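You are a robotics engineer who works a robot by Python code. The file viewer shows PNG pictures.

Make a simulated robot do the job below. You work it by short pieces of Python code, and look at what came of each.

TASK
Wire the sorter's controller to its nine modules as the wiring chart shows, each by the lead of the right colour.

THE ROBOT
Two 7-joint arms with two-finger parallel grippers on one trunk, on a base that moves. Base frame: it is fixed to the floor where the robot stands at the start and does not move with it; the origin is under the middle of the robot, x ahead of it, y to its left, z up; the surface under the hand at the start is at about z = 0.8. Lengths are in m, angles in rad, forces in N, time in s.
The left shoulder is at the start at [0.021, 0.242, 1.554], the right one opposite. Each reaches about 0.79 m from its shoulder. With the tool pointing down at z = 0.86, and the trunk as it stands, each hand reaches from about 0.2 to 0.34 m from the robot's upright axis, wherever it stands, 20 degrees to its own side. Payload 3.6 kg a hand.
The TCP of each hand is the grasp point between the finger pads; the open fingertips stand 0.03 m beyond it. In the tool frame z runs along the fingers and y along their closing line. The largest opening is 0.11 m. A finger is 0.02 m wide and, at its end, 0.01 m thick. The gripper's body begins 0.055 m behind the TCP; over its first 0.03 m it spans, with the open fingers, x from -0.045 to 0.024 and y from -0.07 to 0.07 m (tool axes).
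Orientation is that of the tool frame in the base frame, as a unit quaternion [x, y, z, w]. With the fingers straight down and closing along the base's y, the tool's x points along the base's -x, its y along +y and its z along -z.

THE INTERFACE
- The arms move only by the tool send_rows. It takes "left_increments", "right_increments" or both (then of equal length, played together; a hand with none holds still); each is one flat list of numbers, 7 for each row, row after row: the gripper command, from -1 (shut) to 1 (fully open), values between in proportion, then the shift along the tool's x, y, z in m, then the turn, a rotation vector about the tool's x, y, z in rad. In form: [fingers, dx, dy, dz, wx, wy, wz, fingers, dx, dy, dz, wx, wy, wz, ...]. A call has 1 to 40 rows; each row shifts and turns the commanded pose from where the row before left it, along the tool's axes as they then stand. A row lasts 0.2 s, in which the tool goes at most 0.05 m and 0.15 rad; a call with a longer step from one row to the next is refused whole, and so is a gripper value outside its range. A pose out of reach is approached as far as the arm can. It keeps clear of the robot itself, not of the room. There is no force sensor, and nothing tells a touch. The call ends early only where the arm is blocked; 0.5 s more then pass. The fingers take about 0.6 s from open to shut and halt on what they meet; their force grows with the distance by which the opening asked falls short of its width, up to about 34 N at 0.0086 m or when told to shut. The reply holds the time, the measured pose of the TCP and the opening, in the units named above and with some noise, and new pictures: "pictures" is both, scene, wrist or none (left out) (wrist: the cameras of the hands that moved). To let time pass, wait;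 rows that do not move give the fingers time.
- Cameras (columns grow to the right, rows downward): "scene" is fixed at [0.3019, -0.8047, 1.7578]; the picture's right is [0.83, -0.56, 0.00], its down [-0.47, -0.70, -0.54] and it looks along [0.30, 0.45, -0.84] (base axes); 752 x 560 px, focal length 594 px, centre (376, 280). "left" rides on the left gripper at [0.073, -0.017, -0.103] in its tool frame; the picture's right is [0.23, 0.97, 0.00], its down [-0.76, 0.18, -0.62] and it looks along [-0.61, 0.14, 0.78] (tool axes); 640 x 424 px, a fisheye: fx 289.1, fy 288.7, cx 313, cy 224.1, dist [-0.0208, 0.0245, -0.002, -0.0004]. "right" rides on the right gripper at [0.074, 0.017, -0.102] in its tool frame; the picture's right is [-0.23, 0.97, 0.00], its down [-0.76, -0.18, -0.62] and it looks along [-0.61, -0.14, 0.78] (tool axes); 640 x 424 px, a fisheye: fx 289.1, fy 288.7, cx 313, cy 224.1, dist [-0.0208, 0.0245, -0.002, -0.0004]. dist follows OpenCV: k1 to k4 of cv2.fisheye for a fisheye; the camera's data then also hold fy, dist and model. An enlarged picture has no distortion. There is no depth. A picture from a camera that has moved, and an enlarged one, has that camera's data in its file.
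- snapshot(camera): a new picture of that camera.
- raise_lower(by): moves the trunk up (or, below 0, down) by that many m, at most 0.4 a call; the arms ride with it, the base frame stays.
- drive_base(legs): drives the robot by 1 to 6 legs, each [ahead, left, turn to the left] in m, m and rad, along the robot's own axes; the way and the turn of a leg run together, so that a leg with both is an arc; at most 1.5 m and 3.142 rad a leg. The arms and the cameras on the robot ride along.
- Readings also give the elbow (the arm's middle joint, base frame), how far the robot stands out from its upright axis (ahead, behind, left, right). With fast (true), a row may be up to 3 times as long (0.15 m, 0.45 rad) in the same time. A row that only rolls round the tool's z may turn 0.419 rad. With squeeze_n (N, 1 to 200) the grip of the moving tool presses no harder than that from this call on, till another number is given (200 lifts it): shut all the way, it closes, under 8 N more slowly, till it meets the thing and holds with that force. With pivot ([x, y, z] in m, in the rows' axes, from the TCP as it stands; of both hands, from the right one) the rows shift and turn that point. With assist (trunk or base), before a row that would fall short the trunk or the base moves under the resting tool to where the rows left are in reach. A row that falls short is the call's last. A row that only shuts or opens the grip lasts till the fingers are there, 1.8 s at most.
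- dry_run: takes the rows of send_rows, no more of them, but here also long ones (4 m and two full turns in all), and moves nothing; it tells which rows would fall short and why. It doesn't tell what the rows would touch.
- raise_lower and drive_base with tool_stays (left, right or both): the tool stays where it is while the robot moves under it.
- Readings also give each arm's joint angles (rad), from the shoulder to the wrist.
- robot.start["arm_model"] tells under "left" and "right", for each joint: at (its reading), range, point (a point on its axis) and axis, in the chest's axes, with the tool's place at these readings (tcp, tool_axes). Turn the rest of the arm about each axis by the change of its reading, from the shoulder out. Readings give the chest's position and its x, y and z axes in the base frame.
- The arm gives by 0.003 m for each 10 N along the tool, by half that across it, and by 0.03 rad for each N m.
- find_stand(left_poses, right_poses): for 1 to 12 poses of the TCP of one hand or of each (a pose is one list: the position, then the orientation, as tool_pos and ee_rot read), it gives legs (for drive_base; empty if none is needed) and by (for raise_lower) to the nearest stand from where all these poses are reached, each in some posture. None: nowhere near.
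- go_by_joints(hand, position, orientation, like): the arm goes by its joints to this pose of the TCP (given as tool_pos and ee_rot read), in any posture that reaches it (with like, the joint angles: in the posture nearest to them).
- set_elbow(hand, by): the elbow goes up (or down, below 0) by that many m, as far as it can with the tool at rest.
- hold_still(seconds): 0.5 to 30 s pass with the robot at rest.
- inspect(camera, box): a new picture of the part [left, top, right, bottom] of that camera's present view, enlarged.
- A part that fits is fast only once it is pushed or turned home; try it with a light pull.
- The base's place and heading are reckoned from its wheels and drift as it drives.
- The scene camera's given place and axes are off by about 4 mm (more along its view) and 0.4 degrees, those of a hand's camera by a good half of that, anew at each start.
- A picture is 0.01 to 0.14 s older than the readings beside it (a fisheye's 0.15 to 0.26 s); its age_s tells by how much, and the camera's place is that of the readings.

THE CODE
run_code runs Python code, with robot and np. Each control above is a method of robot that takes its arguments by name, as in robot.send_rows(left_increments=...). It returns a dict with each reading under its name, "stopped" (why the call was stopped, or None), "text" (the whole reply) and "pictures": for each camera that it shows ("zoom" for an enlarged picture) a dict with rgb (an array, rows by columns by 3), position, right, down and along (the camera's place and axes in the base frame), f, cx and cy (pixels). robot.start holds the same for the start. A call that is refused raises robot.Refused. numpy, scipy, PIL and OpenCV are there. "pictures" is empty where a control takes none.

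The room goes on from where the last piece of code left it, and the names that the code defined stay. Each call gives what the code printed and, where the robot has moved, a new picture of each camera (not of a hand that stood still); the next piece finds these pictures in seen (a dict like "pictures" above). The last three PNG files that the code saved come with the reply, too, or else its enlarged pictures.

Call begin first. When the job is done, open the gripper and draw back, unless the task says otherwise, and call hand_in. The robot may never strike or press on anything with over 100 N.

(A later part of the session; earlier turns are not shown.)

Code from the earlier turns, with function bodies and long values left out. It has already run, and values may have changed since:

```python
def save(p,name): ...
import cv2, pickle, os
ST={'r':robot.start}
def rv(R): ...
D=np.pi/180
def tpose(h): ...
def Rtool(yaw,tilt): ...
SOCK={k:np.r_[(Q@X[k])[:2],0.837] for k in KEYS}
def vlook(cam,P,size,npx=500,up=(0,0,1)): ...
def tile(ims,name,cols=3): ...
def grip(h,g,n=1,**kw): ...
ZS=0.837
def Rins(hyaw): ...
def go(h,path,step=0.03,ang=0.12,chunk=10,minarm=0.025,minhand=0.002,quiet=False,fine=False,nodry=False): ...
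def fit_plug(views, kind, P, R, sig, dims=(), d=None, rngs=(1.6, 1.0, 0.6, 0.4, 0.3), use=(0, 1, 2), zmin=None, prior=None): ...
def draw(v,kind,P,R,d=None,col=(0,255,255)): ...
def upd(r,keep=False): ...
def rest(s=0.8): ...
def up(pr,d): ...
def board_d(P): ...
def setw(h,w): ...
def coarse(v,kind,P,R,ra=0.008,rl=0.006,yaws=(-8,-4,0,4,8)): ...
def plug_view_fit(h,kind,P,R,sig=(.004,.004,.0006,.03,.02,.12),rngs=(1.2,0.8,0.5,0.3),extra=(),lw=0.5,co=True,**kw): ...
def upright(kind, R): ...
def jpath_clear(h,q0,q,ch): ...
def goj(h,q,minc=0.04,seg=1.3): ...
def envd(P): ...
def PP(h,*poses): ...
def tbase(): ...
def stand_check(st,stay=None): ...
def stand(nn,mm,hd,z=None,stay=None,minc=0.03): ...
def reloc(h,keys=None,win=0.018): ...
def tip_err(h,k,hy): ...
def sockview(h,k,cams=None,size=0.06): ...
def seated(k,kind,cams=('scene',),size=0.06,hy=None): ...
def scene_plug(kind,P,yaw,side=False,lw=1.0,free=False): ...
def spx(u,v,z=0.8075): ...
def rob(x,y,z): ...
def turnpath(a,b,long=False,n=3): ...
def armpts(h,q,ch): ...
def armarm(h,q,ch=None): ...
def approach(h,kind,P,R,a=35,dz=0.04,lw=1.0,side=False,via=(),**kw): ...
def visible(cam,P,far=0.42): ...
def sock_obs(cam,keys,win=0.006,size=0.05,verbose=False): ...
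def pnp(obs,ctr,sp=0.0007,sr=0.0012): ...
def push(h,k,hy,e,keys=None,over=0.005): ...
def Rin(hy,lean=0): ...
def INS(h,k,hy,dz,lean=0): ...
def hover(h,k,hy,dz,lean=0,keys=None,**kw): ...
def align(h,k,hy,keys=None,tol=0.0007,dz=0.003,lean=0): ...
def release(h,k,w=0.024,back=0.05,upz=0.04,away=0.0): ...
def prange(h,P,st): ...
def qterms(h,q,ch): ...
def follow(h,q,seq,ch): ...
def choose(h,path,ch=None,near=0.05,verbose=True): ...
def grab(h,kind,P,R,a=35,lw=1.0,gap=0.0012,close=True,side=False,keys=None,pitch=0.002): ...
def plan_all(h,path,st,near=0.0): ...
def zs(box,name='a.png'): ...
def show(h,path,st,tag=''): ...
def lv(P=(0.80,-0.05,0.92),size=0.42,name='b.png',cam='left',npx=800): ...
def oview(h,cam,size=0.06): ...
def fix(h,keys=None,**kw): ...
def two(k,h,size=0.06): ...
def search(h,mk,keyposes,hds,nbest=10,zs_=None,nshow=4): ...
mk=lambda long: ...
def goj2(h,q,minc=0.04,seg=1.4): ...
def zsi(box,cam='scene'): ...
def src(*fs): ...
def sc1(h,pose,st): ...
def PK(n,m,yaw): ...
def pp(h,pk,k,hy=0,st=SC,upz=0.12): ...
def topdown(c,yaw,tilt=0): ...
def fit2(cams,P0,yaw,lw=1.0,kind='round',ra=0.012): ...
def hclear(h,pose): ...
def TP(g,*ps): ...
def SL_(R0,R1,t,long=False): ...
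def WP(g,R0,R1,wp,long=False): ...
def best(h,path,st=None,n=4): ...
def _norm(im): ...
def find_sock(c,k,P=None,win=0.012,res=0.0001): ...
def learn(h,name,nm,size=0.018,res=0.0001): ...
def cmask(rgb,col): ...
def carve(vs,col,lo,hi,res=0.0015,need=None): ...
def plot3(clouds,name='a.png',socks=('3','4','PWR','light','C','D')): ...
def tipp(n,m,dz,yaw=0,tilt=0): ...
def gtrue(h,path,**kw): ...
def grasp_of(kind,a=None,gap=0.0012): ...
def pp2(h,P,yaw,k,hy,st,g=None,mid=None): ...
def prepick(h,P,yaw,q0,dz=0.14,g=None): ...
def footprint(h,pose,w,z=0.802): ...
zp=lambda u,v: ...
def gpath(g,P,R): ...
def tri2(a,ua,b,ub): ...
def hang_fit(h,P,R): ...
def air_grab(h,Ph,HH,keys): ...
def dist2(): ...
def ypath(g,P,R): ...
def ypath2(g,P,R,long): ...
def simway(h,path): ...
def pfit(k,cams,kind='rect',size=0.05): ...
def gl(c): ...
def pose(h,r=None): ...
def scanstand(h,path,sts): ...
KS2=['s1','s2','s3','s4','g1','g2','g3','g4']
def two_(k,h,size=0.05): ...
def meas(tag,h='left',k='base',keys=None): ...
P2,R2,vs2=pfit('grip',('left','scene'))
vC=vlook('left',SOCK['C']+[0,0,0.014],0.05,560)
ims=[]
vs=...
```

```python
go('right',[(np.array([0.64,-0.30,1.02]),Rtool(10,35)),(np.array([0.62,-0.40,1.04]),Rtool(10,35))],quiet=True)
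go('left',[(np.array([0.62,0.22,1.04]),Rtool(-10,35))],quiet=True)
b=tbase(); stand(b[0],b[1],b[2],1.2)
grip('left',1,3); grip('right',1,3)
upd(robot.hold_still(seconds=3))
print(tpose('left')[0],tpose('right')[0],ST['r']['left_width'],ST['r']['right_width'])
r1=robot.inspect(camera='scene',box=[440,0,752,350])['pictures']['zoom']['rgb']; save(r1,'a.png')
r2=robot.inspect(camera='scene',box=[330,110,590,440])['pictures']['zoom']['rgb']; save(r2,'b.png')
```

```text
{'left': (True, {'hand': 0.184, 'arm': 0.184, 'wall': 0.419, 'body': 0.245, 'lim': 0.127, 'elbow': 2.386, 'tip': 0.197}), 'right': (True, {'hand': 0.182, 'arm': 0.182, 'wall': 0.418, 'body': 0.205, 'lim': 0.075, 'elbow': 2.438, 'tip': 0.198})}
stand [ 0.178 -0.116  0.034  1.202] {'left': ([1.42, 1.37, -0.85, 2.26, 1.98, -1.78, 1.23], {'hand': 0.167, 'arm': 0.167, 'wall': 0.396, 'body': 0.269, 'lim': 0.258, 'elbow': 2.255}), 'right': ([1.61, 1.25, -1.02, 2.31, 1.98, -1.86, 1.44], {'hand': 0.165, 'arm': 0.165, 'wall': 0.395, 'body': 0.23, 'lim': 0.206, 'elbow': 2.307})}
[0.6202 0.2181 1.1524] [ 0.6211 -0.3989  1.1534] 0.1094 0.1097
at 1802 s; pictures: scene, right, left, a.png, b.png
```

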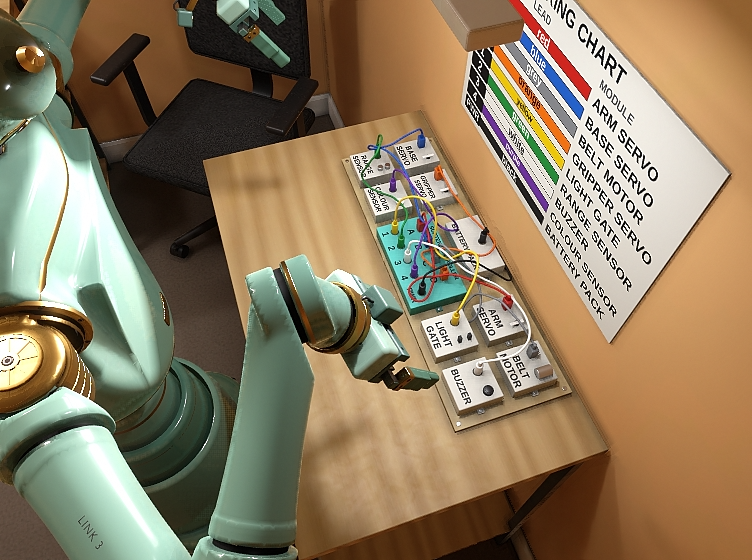

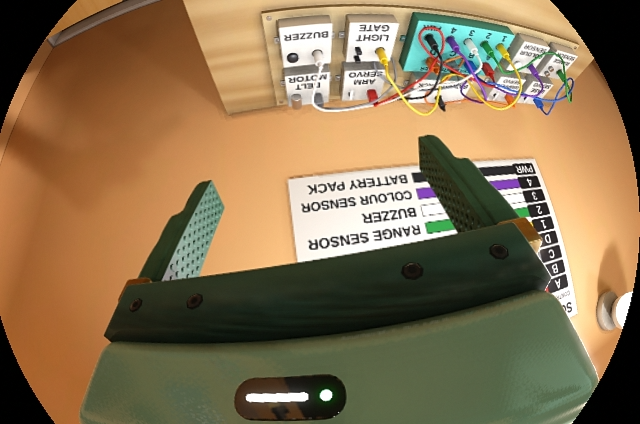

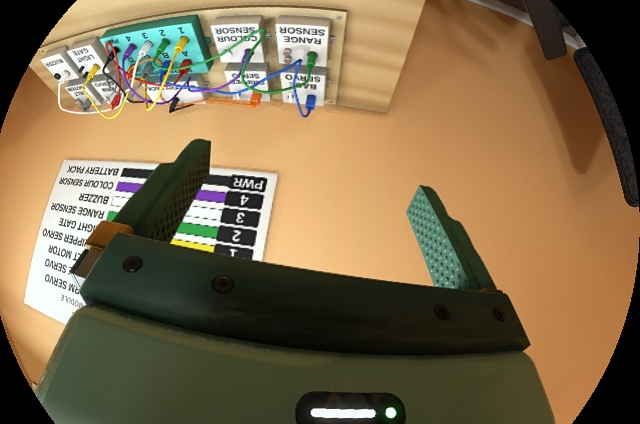

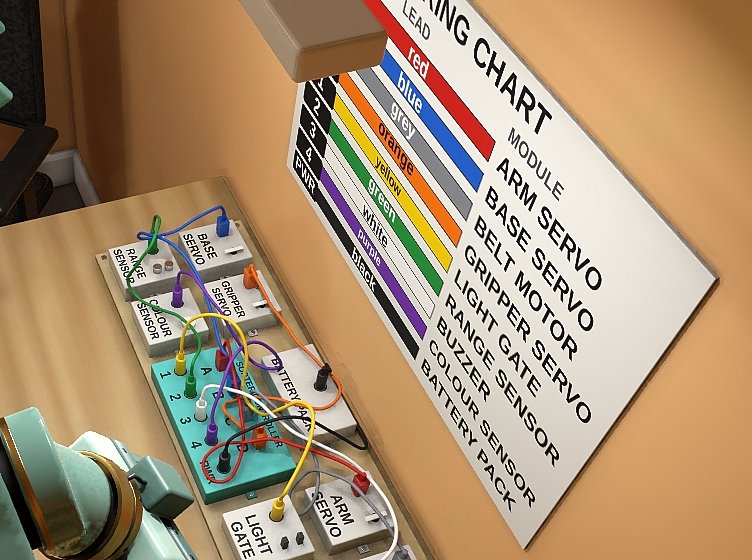

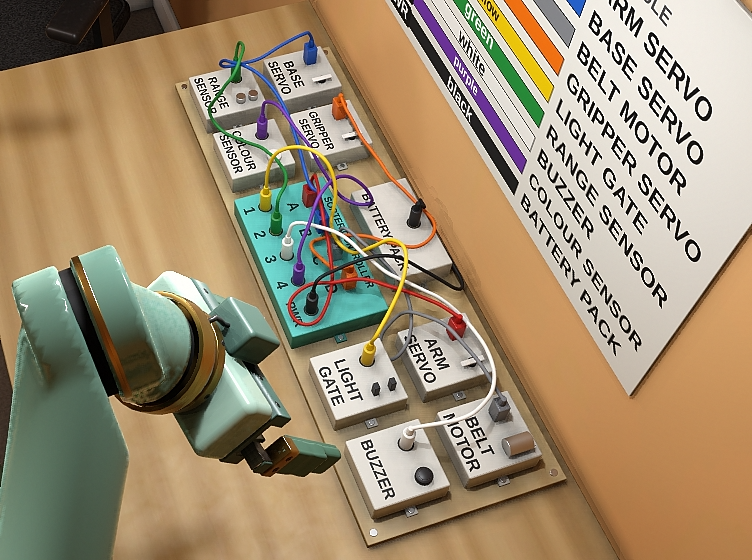

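Request:
hand_in()

```text
Handed in.
```

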